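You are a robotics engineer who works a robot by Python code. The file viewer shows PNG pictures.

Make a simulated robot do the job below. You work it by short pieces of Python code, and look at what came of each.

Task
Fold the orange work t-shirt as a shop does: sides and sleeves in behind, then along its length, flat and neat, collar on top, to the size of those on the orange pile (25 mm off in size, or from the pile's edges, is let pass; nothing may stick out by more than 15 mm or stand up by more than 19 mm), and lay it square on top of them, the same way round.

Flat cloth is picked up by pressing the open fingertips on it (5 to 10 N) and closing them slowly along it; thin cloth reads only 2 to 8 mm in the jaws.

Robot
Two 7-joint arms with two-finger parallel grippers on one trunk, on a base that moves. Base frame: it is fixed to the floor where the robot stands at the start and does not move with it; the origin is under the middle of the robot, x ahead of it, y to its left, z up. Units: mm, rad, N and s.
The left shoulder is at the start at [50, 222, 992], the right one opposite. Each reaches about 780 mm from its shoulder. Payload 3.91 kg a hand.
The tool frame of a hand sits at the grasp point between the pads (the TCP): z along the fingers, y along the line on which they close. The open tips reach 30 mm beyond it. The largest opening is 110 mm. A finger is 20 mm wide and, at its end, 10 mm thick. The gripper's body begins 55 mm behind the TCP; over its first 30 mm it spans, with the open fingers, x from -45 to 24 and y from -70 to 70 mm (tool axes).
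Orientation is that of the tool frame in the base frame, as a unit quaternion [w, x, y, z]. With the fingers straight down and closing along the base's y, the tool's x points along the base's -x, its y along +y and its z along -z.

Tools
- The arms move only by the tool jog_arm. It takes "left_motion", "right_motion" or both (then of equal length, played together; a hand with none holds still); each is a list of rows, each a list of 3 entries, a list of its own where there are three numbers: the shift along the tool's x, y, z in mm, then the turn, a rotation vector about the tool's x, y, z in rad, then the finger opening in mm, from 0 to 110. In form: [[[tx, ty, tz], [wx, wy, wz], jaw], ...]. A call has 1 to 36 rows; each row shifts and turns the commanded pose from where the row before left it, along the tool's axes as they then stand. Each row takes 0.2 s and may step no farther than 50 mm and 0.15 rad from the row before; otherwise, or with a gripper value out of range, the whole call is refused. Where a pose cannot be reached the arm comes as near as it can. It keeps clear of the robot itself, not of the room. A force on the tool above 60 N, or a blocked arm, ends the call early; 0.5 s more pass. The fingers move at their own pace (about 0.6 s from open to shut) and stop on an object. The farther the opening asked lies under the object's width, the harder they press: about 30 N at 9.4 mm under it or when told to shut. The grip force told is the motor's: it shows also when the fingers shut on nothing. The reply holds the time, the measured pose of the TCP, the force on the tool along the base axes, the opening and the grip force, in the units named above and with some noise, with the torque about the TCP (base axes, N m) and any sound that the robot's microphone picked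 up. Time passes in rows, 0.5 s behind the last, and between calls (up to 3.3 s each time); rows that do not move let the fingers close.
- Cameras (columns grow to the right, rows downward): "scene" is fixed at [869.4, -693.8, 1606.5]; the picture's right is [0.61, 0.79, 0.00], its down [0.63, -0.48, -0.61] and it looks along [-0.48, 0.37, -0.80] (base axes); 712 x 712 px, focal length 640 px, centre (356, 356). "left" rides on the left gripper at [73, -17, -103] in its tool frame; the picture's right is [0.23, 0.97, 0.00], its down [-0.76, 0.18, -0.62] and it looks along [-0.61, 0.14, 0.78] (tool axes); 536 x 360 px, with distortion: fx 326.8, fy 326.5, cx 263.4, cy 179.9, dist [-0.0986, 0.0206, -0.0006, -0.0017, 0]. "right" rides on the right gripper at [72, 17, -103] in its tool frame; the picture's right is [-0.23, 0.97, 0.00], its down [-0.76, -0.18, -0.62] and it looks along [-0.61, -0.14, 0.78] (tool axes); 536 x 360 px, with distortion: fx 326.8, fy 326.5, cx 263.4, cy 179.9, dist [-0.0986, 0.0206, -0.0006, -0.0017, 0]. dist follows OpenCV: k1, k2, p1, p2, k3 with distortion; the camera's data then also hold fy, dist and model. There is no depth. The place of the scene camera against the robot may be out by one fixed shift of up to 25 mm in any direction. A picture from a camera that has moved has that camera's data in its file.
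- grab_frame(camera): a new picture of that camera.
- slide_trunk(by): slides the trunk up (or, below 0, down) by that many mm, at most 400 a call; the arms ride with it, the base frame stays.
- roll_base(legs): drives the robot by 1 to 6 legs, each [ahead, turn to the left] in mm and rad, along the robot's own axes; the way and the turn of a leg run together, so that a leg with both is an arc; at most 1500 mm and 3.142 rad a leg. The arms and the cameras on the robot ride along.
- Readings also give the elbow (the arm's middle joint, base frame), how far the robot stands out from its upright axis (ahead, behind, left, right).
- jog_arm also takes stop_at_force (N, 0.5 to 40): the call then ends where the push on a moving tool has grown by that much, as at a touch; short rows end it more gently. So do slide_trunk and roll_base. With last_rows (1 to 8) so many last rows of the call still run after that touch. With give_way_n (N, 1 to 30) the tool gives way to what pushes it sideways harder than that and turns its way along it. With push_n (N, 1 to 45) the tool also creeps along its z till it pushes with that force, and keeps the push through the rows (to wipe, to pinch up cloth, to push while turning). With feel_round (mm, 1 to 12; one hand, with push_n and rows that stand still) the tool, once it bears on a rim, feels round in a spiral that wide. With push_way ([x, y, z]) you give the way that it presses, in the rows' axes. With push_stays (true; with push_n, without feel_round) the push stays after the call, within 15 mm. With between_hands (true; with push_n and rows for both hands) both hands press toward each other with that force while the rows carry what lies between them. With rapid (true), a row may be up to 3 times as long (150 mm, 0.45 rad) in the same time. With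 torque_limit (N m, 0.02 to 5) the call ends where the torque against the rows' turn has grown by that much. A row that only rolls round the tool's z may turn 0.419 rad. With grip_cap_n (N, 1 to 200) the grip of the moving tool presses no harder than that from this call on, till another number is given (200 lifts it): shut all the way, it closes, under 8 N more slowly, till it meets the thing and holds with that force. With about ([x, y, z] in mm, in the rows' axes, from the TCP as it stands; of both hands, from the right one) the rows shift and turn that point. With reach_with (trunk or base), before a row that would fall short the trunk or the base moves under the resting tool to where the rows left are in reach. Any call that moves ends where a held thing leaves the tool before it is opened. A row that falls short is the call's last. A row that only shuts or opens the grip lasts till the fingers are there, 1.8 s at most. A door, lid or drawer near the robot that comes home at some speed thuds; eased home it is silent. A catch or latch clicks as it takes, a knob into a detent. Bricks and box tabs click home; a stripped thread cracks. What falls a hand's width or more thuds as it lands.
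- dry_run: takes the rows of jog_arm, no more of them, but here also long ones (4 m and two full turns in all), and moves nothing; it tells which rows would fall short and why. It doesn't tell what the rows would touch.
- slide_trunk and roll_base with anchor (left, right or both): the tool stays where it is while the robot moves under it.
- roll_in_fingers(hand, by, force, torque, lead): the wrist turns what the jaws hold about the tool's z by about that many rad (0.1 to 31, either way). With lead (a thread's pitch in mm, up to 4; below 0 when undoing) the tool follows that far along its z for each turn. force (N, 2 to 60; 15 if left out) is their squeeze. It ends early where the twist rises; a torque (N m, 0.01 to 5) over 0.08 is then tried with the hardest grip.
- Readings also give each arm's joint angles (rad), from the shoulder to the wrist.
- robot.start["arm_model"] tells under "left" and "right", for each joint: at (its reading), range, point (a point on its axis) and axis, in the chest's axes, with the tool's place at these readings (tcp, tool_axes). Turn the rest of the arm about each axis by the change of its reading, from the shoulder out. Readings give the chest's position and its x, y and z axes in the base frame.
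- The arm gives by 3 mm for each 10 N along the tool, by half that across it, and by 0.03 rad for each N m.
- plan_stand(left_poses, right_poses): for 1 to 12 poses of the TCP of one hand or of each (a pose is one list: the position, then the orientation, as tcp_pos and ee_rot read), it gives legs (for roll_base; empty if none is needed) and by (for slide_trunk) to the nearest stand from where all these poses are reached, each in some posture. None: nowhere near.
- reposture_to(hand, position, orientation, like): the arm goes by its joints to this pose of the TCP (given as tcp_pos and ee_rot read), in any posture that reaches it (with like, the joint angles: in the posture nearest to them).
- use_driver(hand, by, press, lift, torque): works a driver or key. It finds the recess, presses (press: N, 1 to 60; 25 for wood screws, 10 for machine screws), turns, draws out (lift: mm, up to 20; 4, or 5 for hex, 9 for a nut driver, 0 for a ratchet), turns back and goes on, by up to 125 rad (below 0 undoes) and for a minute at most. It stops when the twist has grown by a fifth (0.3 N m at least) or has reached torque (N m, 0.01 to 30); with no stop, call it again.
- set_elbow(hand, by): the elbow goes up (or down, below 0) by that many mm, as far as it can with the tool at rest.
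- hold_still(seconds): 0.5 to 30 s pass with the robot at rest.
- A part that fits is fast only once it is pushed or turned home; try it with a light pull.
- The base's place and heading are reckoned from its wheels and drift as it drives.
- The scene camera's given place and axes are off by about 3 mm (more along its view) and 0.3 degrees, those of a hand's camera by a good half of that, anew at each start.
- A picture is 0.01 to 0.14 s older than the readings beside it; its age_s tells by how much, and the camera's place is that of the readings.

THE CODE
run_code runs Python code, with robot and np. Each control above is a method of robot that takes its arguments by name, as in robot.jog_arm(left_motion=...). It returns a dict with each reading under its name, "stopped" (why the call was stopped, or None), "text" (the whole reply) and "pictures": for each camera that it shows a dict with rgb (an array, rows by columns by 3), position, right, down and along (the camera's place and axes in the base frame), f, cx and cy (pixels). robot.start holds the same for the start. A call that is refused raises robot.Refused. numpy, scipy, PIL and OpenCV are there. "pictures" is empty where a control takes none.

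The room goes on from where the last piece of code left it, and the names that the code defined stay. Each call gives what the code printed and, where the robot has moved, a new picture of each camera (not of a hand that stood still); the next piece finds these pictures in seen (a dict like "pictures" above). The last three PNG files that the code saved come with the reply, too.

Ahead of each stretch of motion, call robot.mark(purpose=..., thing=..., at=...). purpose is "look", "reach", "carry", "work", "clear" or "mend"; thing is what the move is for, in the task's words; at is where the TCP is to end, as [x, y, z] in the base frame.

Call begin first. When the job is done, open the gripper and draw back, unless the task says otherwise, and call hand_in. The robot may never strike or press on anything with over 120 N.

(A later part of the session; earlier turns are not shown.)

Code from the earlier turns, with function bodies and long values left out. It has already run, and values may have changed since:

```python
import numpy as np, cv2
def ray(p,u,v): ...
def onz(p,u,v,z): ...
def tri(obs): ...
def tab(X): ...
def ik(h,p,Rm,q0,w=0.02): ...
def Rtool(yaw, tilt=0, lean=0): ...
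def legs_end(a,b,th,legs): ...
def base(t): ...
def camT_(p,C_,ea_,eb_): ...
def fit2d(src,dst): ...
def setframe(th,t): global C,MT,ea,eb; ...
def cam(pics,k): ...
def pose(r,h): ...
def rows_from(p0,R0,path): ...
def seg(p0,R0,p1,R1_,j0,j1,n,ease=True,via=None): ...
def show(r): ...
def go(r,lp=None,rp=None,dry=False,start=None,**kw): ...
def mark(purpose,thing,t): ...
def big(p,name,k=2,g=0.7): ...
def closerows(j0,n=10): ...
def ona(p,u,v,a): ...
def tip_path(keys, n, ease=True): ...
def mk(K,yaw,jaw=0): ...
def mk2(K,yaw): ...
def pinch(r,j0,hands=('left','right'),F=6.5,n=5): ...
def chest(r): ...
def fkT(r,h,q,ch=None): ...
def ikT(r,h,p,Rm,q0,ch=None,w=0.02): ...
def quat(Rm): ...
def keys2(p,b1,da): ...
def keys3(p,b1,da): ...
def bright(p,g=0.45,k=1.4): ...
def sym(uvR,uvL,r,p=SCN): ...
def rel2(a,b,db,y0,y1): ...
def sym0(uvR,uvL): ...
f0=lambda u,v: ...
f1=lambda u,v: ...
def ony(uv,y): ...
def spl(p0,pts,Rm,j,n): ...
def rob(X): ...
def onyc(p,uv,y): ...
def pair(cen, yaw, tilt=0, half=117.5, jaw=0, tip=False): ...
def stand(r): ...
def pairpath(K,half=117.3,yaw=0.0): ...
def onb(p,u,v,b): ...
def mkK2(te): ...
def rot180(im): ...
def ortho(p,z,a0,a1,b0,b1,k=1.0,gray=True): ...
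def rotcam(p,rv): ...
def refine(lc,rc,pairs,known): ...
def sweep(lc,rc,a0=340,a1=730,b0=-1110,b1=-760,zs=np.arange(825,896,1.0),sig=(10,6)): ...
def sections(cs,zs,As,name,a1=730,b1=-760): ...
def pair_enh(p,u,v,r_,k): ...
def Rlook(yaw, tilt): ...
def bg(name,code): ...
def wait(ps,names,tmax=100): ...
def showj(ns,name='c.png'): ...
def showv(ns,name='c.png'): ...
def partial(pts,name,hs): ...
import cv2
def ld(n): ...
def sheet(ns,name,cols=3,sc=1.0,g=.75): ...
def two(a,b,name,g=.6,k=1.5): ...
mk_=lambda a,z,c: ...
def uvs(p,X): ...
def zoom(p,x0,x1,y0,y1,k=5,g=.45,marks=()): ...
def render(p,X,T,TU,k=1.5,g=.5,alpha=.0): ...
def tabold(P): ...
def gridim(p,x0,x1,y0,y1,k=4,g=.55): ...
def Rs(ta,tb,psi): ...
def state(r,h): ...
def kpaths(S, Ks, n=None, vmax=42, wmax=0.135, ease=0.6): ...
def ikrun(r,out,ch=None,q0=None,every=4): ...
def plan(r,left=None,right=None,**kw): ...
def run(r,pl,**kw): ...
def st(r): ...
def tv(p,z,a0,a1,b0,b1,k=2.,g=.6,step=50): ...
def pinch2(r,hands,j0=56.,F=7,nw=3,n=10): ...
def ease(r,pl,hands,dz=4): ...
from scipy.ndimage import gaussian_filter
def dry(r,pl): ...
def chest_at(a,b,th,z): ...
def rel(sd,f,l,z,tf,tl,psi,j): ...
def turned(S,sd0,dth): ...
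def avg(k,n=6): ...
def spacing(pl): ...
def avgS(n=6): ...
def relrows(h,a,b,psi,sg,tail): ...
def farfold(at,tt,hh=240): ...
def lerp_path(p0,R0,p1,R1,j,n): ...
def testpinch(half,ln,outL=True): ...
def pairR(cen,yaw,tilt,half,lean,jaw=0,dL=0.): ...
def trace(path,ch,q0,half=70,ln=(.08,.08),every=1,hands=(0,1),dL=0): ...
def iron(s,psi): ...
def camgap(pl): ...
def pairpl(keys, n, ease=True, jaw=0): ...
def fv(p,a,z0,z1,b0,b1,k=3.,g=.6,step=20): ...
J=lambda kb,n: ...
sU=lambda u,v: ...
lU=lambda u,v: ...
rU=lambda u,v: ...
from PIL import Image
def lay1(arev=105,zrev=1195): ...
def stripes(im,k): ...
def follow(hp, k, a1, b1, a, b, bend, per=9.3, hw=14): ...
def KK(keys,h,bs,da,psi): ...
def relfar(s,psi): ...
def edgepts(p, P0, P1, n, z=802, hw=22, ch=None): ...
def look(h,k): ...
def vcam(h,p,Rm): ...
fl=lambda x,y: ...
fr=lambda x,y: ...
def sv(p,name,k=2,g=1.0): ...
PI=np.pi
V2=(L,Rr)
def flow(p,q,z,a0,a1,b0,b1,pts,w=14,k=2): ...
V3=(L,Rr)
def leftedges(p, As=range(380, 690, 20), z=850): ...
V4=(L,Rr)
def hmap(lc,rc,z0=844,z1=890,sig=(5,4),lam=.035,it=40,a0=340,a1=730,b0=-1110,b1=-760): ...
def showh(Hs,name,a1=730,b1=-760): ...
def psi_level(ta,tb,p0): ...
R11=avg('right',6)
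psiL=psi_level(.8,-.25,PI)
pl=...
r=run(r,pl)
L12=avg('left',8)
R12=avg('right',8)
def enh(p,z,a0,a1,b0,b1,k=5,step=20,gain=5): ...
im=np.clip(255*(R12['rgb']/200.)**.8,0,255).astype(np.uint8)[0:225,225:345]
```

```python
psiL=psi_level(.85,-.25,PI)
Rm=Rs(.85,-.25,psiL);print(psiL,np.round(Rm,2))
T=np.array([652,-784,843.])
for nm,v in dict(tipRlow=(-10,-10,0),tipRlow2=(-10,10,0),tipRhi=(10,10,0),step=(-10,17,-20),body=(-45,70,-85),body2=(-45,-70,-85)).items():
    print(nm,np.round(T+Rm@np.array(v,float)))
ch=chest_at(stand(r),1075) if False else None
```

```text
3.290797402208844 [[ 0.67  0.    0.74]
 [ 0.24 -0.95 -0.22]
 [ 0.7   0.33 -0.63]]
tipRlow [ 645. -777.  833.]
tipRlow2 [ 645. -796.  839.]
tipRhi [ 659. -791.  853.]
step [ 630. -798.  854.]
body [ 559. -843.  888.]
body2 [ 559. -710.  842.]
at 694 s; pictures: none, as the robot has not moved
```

```python
s_=stand(r);ch=chest_at(r['chest position'][0]*0+tab(np.array(r['chest position'],float))[0],tab(np.array(r['chest position'],float))[1],0,1078)
KL=[(640,-745,862,.85,-.25,psiL,0),(652,-750,839,.85,-.25,psiL,0)]
p2=kpaths({'left':state(r,'left')},{'left':KL+[(652,-784,843,.85,-.25,psiL,0)]},vmax=10)
ikrun(r,p2,ch=ch)
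mark('reach','orange work t-shirt (left corner of the hem)',(630,-744,858))
r=robot.slide_trunk(by=-95,anchor='left');st(r)
pl=plan(r,left=KL,vmax=14);ikrun(r,pl[0])
r=run(r,pl);st(r)
L13=avg('left',6);R13=avg('right',6)
sv(L13,'a.png',2.5,.7);sv(R13,'b.png',2.5,.8)
```

```text
left 18 rows, worst err 0.0 end q [ 1.45  0.3  -1.73  0.71 -1.71  0.49  0.7 ] min elbow 0.71 j5 -1.76..-1.64 j7 0.58..0.81
left [ 611.84 -741.59  894.89    0.8    -0.25    3.28    0.  ] F [-2.3, 2.0, -1.2] grip 22.7 q [ 1.61  0.55 -1.78  1.08 -1.74  0.62  0.82]
right [  465.71 -1038.99   970.26     0.8      0.      -3.14    91.1 ] F [-0.8, 1.7, -0.1] grip 0.1 q [ 1.81  0.59 -1.72  1.81 -2.16  1.26  1.35]
stand [-118.19  -929.398   -0.   ] chest z 1078.1 t 696.1 None
left 7 rows, worst err 0.0 end q [ 1.44  0.36 -1.71  0.71 -1.63  0.48  0.58] min elbow 0.71 j5 -1.74..-1.63 j7 0.58..0.81
left [ 652.28 -750.46  838.2     0.85   -0.26    3.29    0.  ] F [-1.6, 0.6, 0.1] grip 22.6 q [ 1.43  0.36 -1.69  0.7  -1.61  0.48  0.55]
right [  465.67 -1039.     969.92     0.8      0.      -3.14    91.1 ] F [-0.8, 1.7, -0.1] grip 0.1 q [ 1.81  0.59 -1.72  1.81 -2.16  1.26  1.35]
stand [-118.19  -929.398   -0.   ] chest z 1078.2 t 697.9 None
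at 698 s; pictures: scene, right, left, a.png, b.png
```

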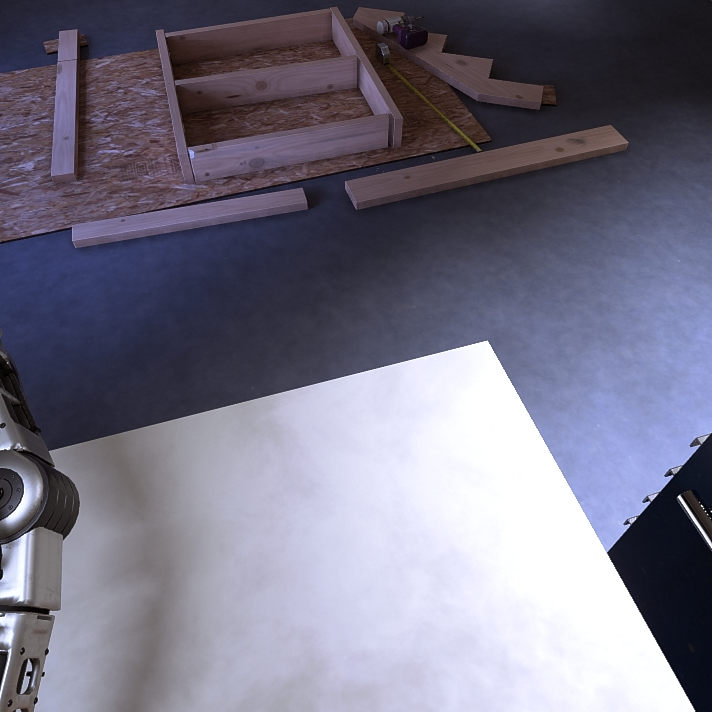

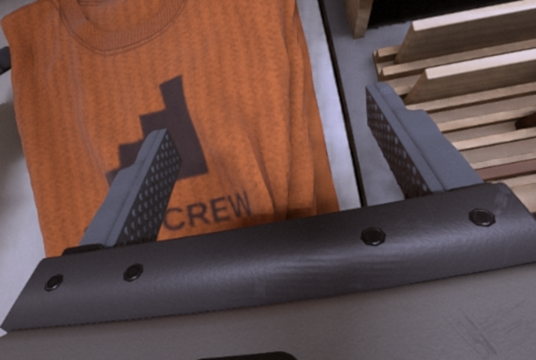

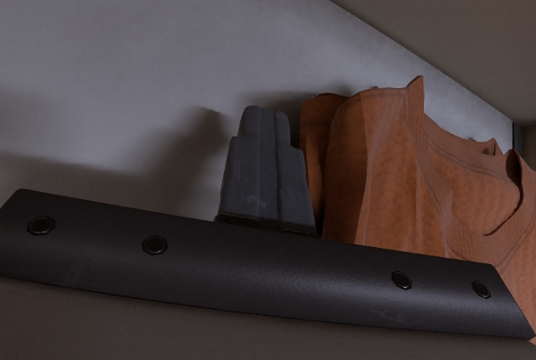

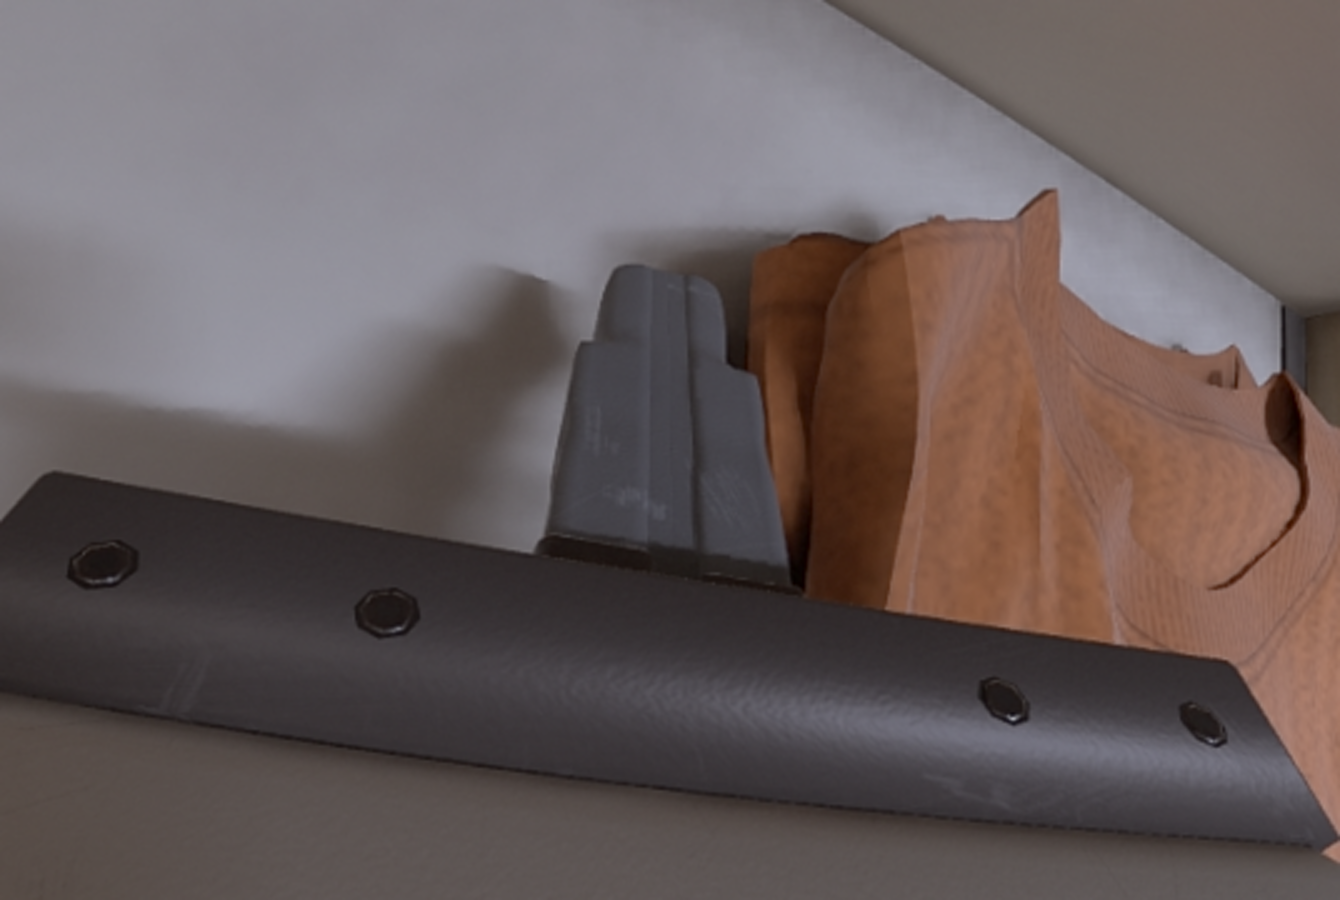

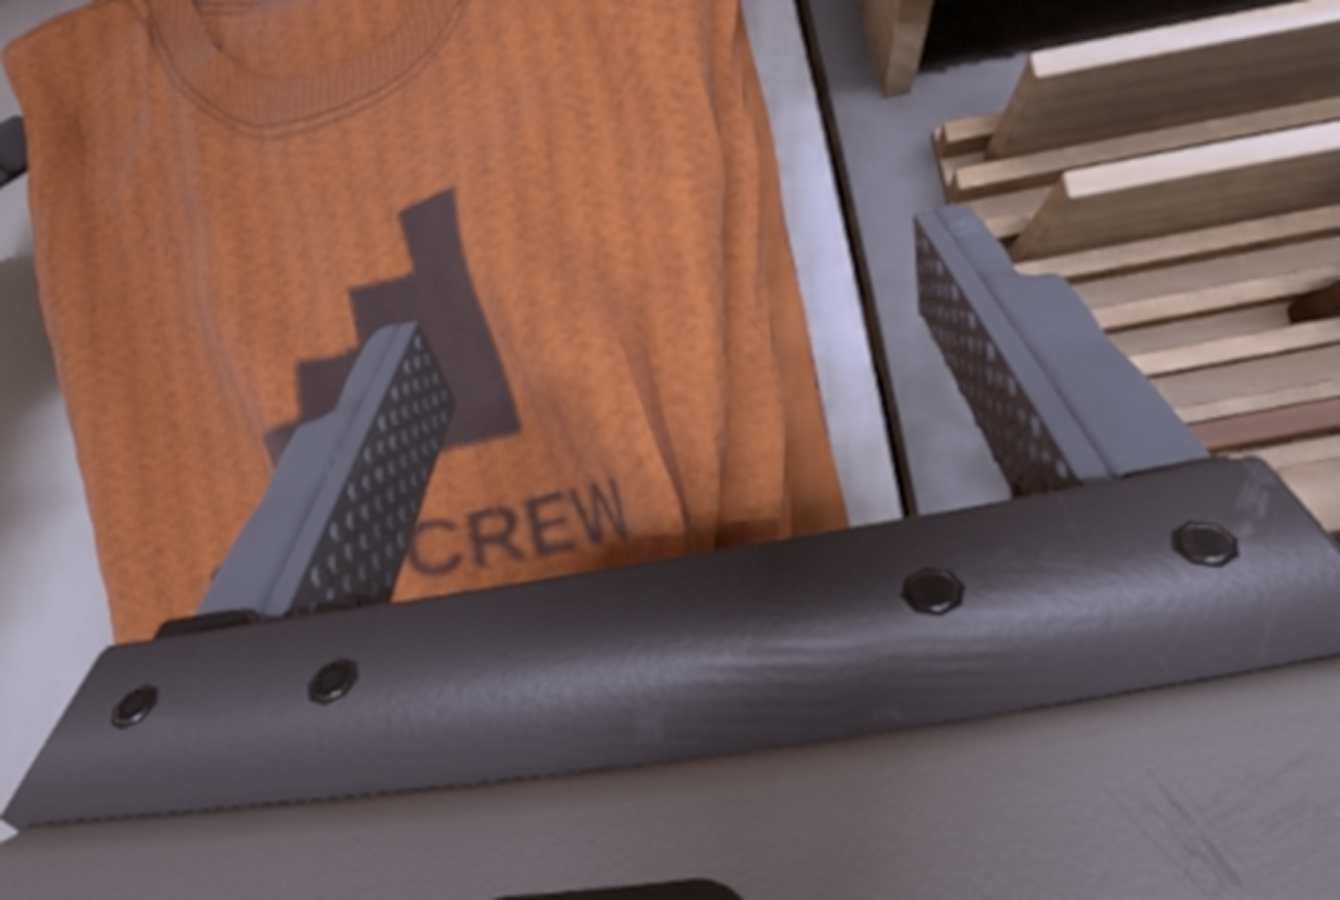

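```python
def onb(p,u,v,b):
    o,d=ray(p,u,v);return o+d*(b-o[1])/d[1]
print(L13['position'])
for nm,(u,v),b in[('hem corner',(755,262),-771),('hem edge',(748,360),-771),('top lower edge',(815,370),-774),('top corner',(850,268),-772),('ridge',(918,400),-784),('ridge near',(888,600),-782)]:
    print(nm,np.round(onb(L13,u/2.5-.3,v/2.5-.3,b)))
for nm,a,b in[('hem corner',(755,262),(687,178)),('collar tip',(1056,189),(932,129)),('shoulder seam at collar',(1018,222),(895,152))]:
    print(nm,tri([(L13,a[0]/2.5-.3,a[1]/2.5-.3),(L12,b[0]/2.5-.3,b[1]/2.5-.3)]))
```

```text
[ 601.63703128 -686.76153951  966.6       ]
hem corner [ 670. -771.  835.]
hem edge [ 649. -771.  837.]
top lower edge [ 645. -774.  854.]
top corner [ 661. -772.  863.]
ridge [ 639. -784.  870.]
ridge near [ 606. -782.  870.]
hem corner (array([ 665.47879956, -764.81249887,  844.53147394]), [0.4, 0.4])
collar tip (array([ 705.54571231, -836.58194361,  856.28239933]), [0.2, 0.2])
shoulder seam at collar (array([ 691.21850841, -822.14064145,  857.67602635]), [0.4, 0.4])
at 698 s; pictures: none, as the robot has not moved
```

```python
mark('work','orange work t-shirt (tuck the hem corner in)',(630,-778,862))
K=[(651,-770,840,.85,-.25,psiL,0),(650,-783,843,.85,-.25,psiL,0)]
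pl=plan(r,left=K,vmax=5)
r=run(r,pl);st(r)
L14=avg('left',6);R14=avg('right',6)
sv(L14,'a.png',2.5,.7)
Image.fromarray(np.hstack([tv(p,860,400,700,-1090,-750,k=2.3,g=.7,step=20) for p in(R13,R14)])).save('b.png')
```

```text
left [ 650.48 -782.64  842.97    0.86   -0.25    3.3     0.  ] F [0.8, 1.2, 1.2] grip 22.6 q [ 1.46  0.31 -1.75  0.74 -1.73  0.47  0.75]
right [  465.67 -1039.     969.92     0.8      0.      -3.14    91.1 ] F [-0.7, 1.6, 0.0] grip 0.2 q [ 1.81  0.59 -1.72  1.81 -2.16  1.26  1.35]
stand [-118.19  -929.398   -0.   ] chest z 1078.2 t 700.2 None
at 701 s; pictures: scene, left, a.png, b.png
```

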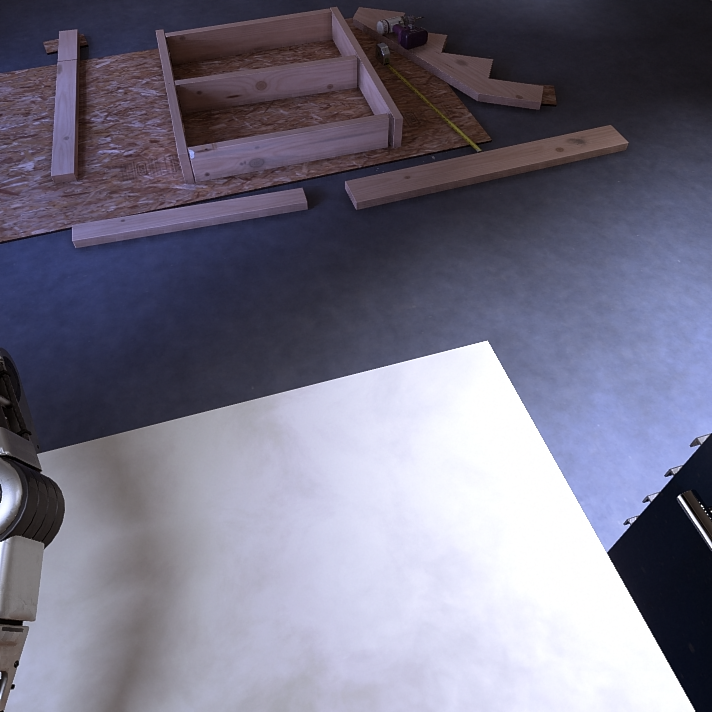

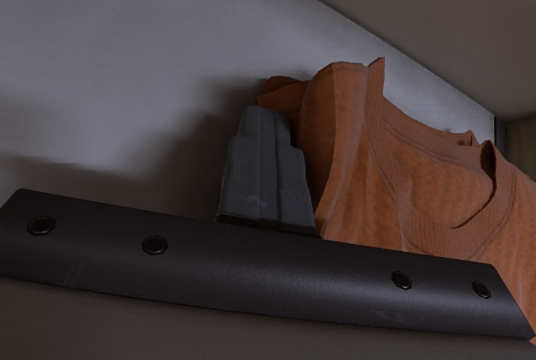

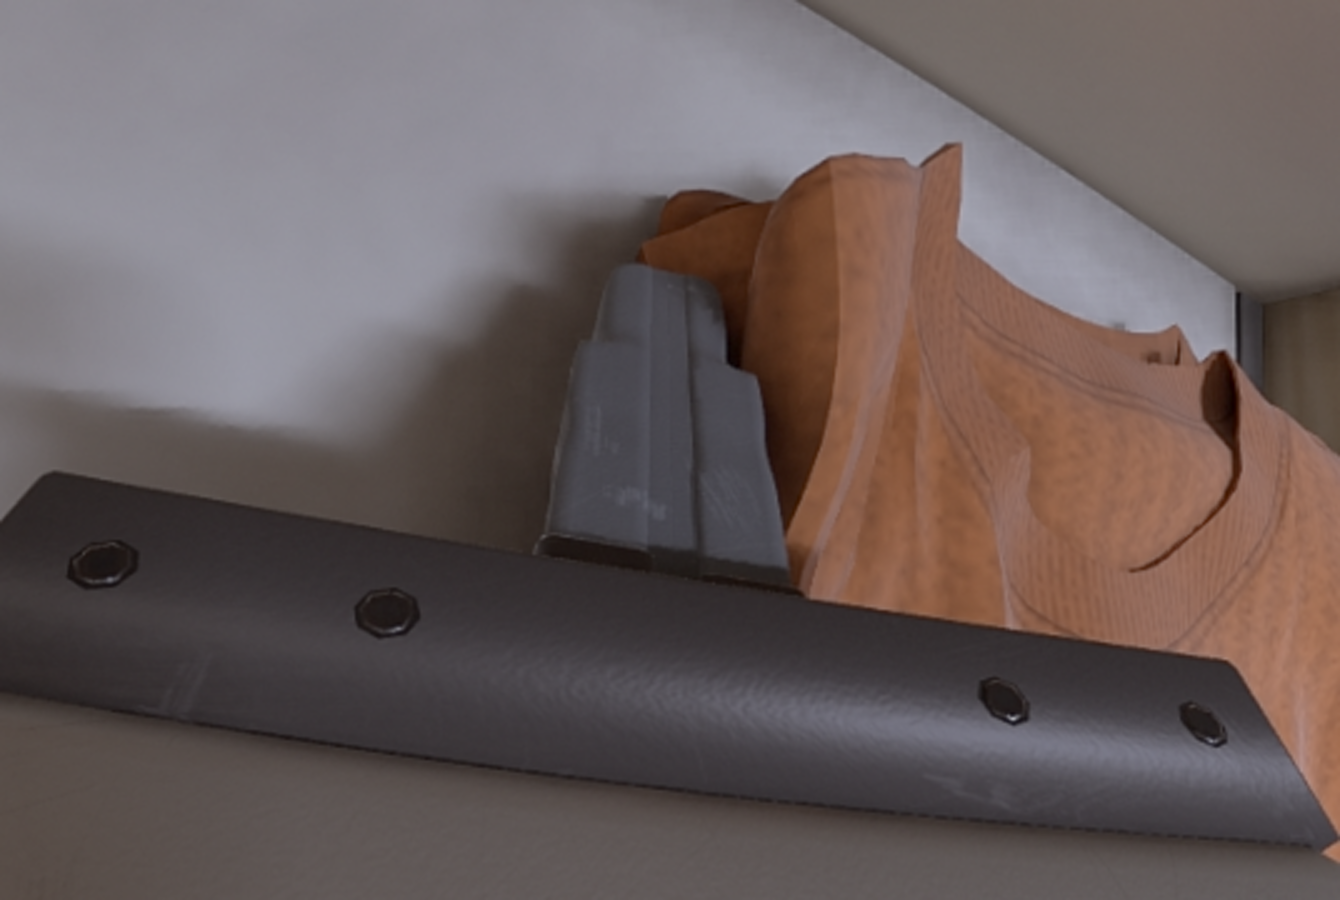

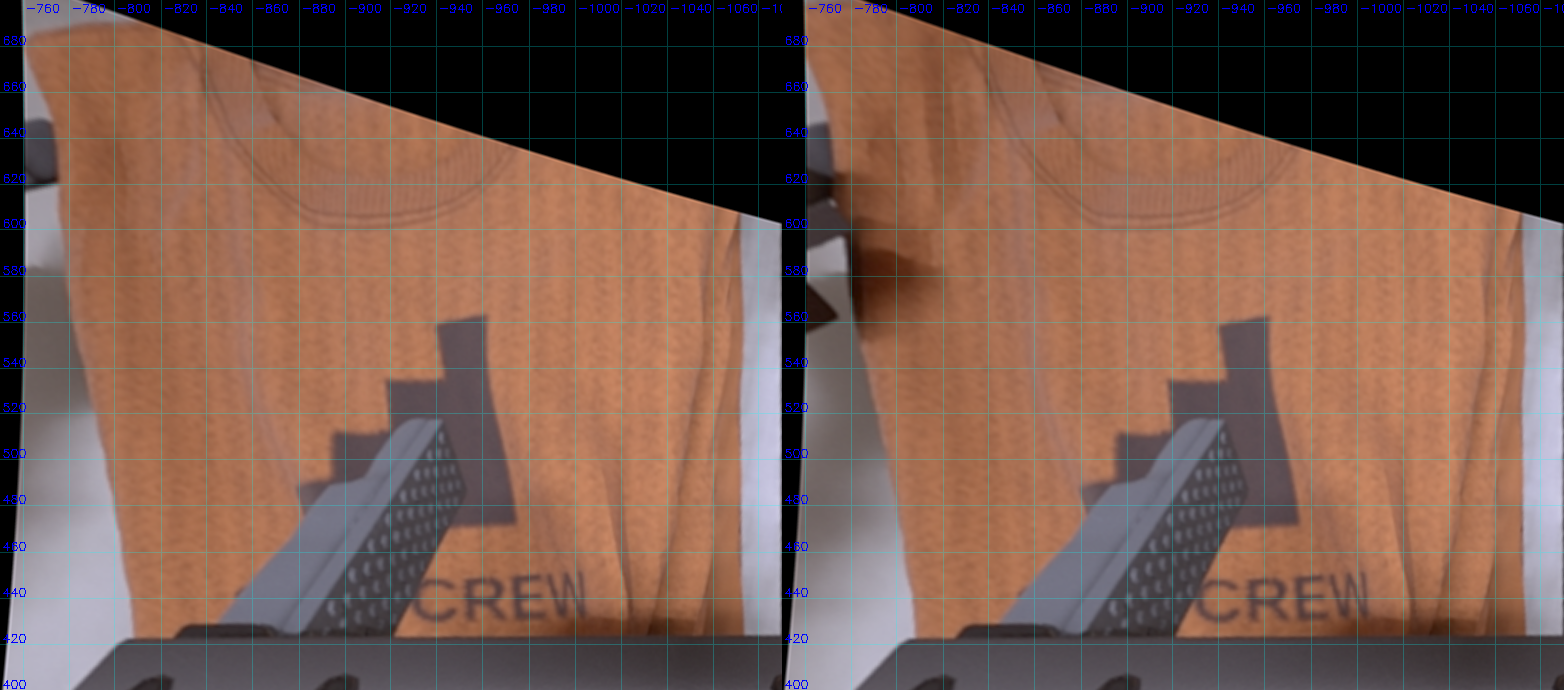

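```python
print('hem corner',np.round(onz(L14,640/2.5,250/2.5,828)),np.round(onz(L14,640/2.5,250/2.5,822)),'pile corner',np.round(onz(L14,668/2.5,200/2.5,815)))
pl=plan(r,right=[(528,-1047,900,.7,0,-PI,50),(540,-1047,858.5,.7,0,-PI,46)],vmax=22)
ikrun(r,pl[0])
Rm=Rs(.7,0,-PI)
for j in[40,34,28,22,16,10,4,0,0,0]:
    pl[0]['right'].append((np.array([540,-1047,858.5])-30*Rm[:,2],Rm,float(j)))
mark('reach','orange work t-shirt (right roll of the top half)',(521,-1047,881))
r=run(r,pl,grip_cap_n=12);st(r)
L15=avg('left',6);R15=avg('right',6)
sv(L15,'a.png',2.5,.7);sv(R15,'b.png',2.5,.8)
```

```text
hem corner [ 668. -783.  828.] [ 671. -785.  822.] pile corner [ 688. -793.  815.]
right 8 rows, worst err 0.0 end q [ 1.59  0.44 -1.78  1.37 -2.16  1.02  1.18] min elbow 1.37 j5 -2.16..-2.09 j7 1.16..1.32
left [ 650.51 -782.63  843.11    0.86   -0.25    3.3     0.  ] F [1.5, 1.8, 0.4] grip 22.3 q [ 1.46  0.31 -1.75  0.74 -1.73  0.47  0.75]
right [  539.63 -1046.56   858.49     0.7      0.      -3.14     3.5 ] F [0.4, 1.5, 0.6] grip 13.6 q [ 1.6   0.43 -1.78  1.37 -2.15  1.02  1.17]
stand [-118.19  -929.398   -0.   ] chest z 1077.9 t 706.6 None
at 707 s; pictures: scene, right, a.png, b.png
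```

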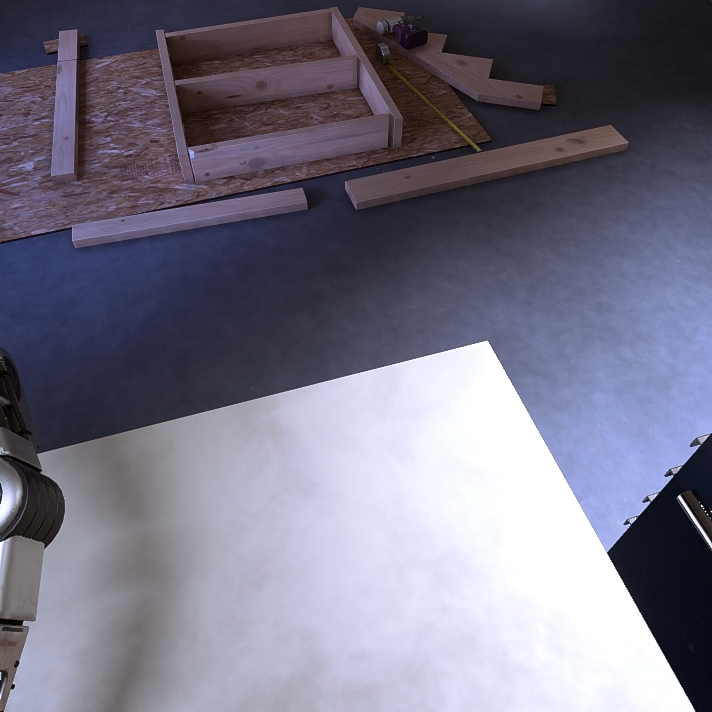

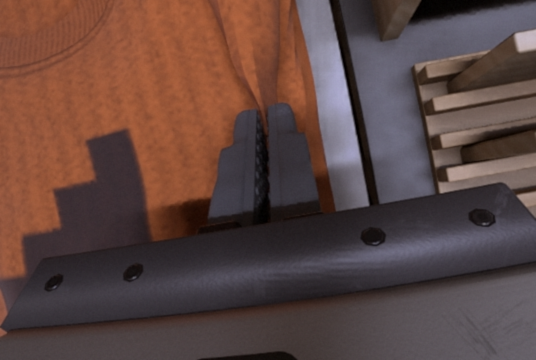

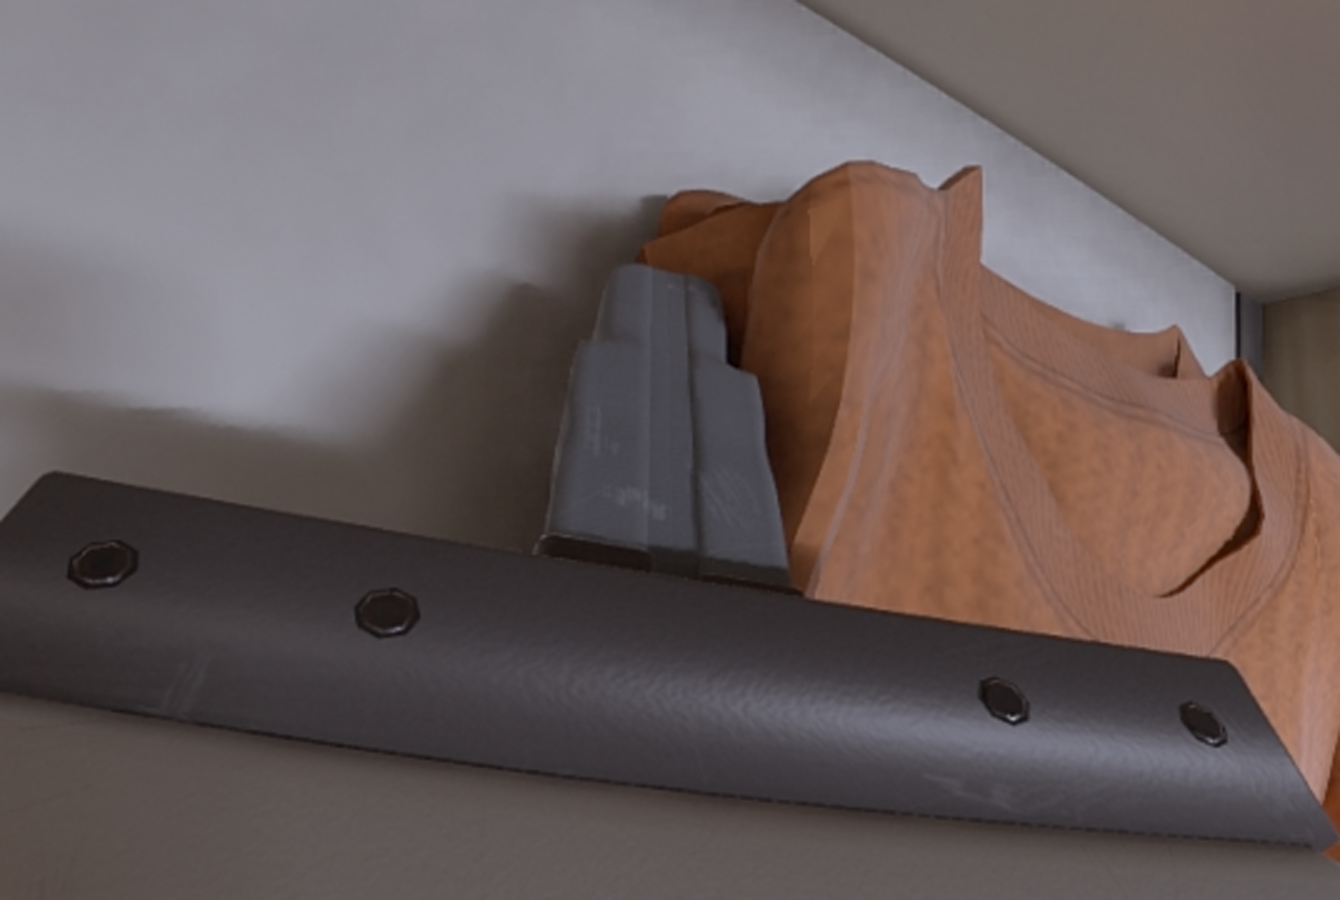

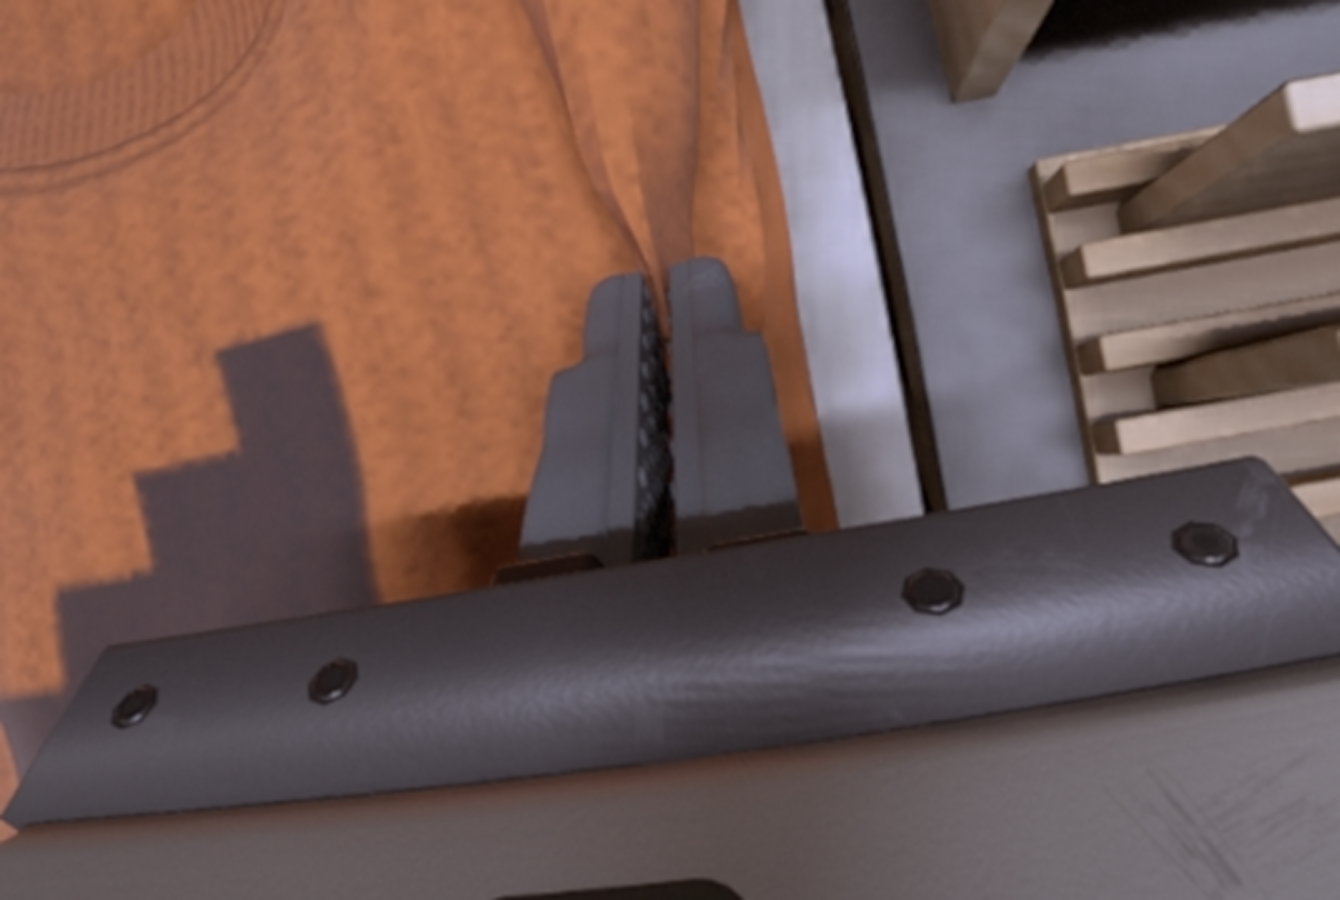

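```python
print('logo corner',np.round(onz(R15,318/2.5,324/2.5,863)),'neck',np.round(onz(R15,10/2.5,190/2.5,860)))
mark('work','orange work t-shirt (draw the top half square, tuck the hem corner)',(521,-1059,883))
sl,sr=state(r,'left'),state(r,'right')
KL=[(650,-797,848.5,.85,-.25,psiL,0)];KR=[(539,-1059,861,.7,0,-PI,0)]
p2=kpaths({'left':sl,'right':sr},{'left':KL,'right':KR},n=6,ease=.3)
r=run(r,(p2,{'left':KL,'right':KR}));st(r)
L16=avg('left',6);R16=avg('right',6)
sv(L16,'a.png',2.5,.7)
Image.fromarray(np.hstack([tv(p,860,490,650,-1100,-900,k=3.8,g=.8,step=20) for p in(R15,R16)])).save('b.png')
```

```text
logo corner [ 552. -981.  863.] neck [ 599. -908.  860.]
left [ 649.48 -796.89  849.22    0.85   -0.25    3.28    0.  ] F [0.2, 0.8, 1.4] grip 22.3 q [ 1.48  0.29 -1.76  0.74 -1.75  0.5   0.78]
right [  539.93 -1059.46   860.72     0.7      0.      -3.15     3.5 ] F [0.9, 3.4, -0.4] grip 13.6 q [ 1.6   0.47 -1.78  1.39 -2.15  1.01  1.16]
stand [-118.19  -929.398   -0.   ] chest z 1077.9 t 708.8 None
at 710 s; pictures: scene, right, left, a.png, b.png
```

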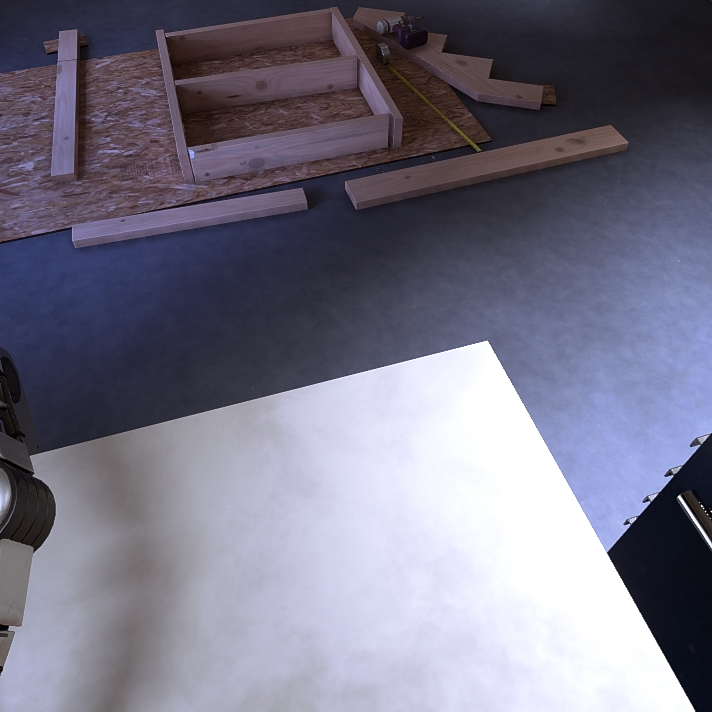

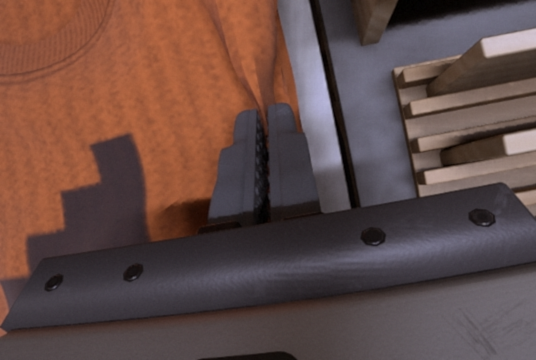

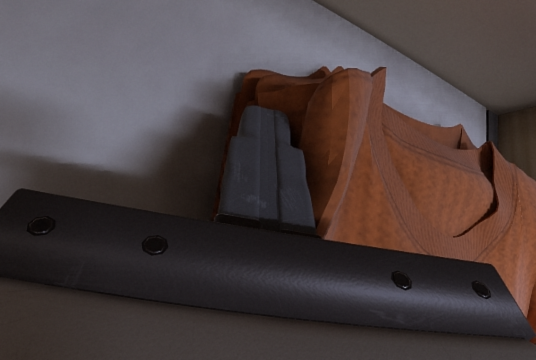

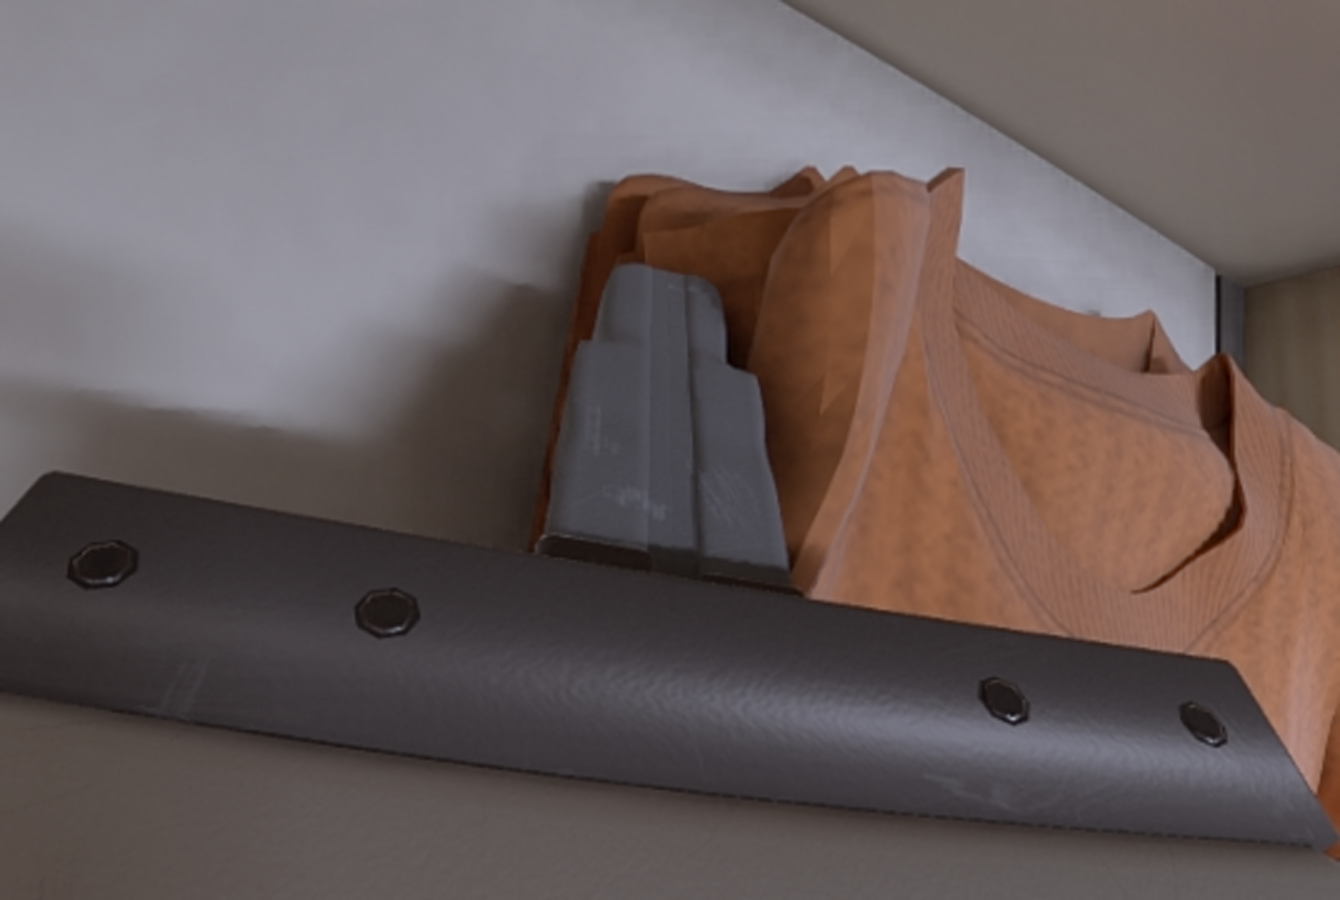

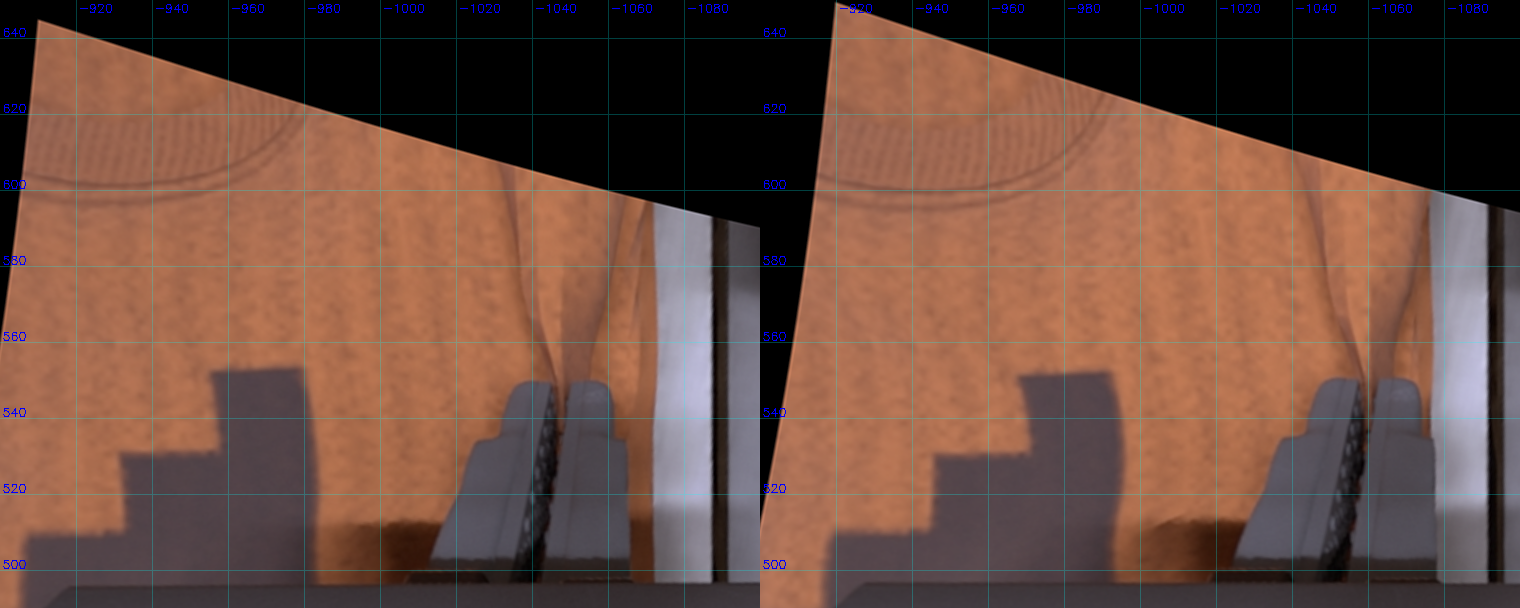

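```python
RmR=Rs(.7,0,-PI);RmL=Rs(.85,-.25,psiL)
Rrows=[(540,-1057,860,0),(540,-1055,860,0),(540,-1058,860,10),(540,-1062,860,18),(540,-1065,861,24),(539,-1065,866,26),(536,-1064,876,28),(530,-1062,892,34)]
Lrows=[(650,-797,849,0),(650,-797,849,0),(650,-797,851,0),(649,-796,854,0),(647,-793,858,0),(643,-786,865,0),(636,-777,877,10),(624,-770,895,24)]
out={'left':[(np.array(k[:3],float)-30*RmL[:,2],RmL,float(k[3])) for k in Lrows],'right':[(np.array(k[:3],float)-30*RmR[:,2],RmR,float(k[3])) for k in Rrows]}
mark('clear','orange work t-shirt',(602,-763,914))
r=run(r,(out,{'left':[(624,-770,895,.85,-.25,psiL,24)],'right':[(530,-1062,892,.7,0,-PI,34)]}));st(r)
L17=avg('left',6);R17=avg('right',6)
sv(L17,'a.png',2.5,.7);sv(R17,'b.png',2.5,.8)
```

```text
left [ 624.41 -769.55  894.11    0.85   -0.25    3.29   24.1 ] F [-1.6, 0.0, 1.3] grip 0.1 q [ 1.59  0.48 -1.78  1.03 -1.83  0.57  0.92]
right [  529.4  -1062.19   892.03     0.7     -0.01    -3.14    34.5 ] F [-0.2, 1.2, -1.3] grip 0.2 q [ 1.66  0.51 -1.76  1.46 -2.12  1.08  1.15]
stand [-118.19  -929.398   -0.   ] chest z 1077.8 t 712.2 None
at 712 s; pictures: scene, right, left, a.png, b.png
```

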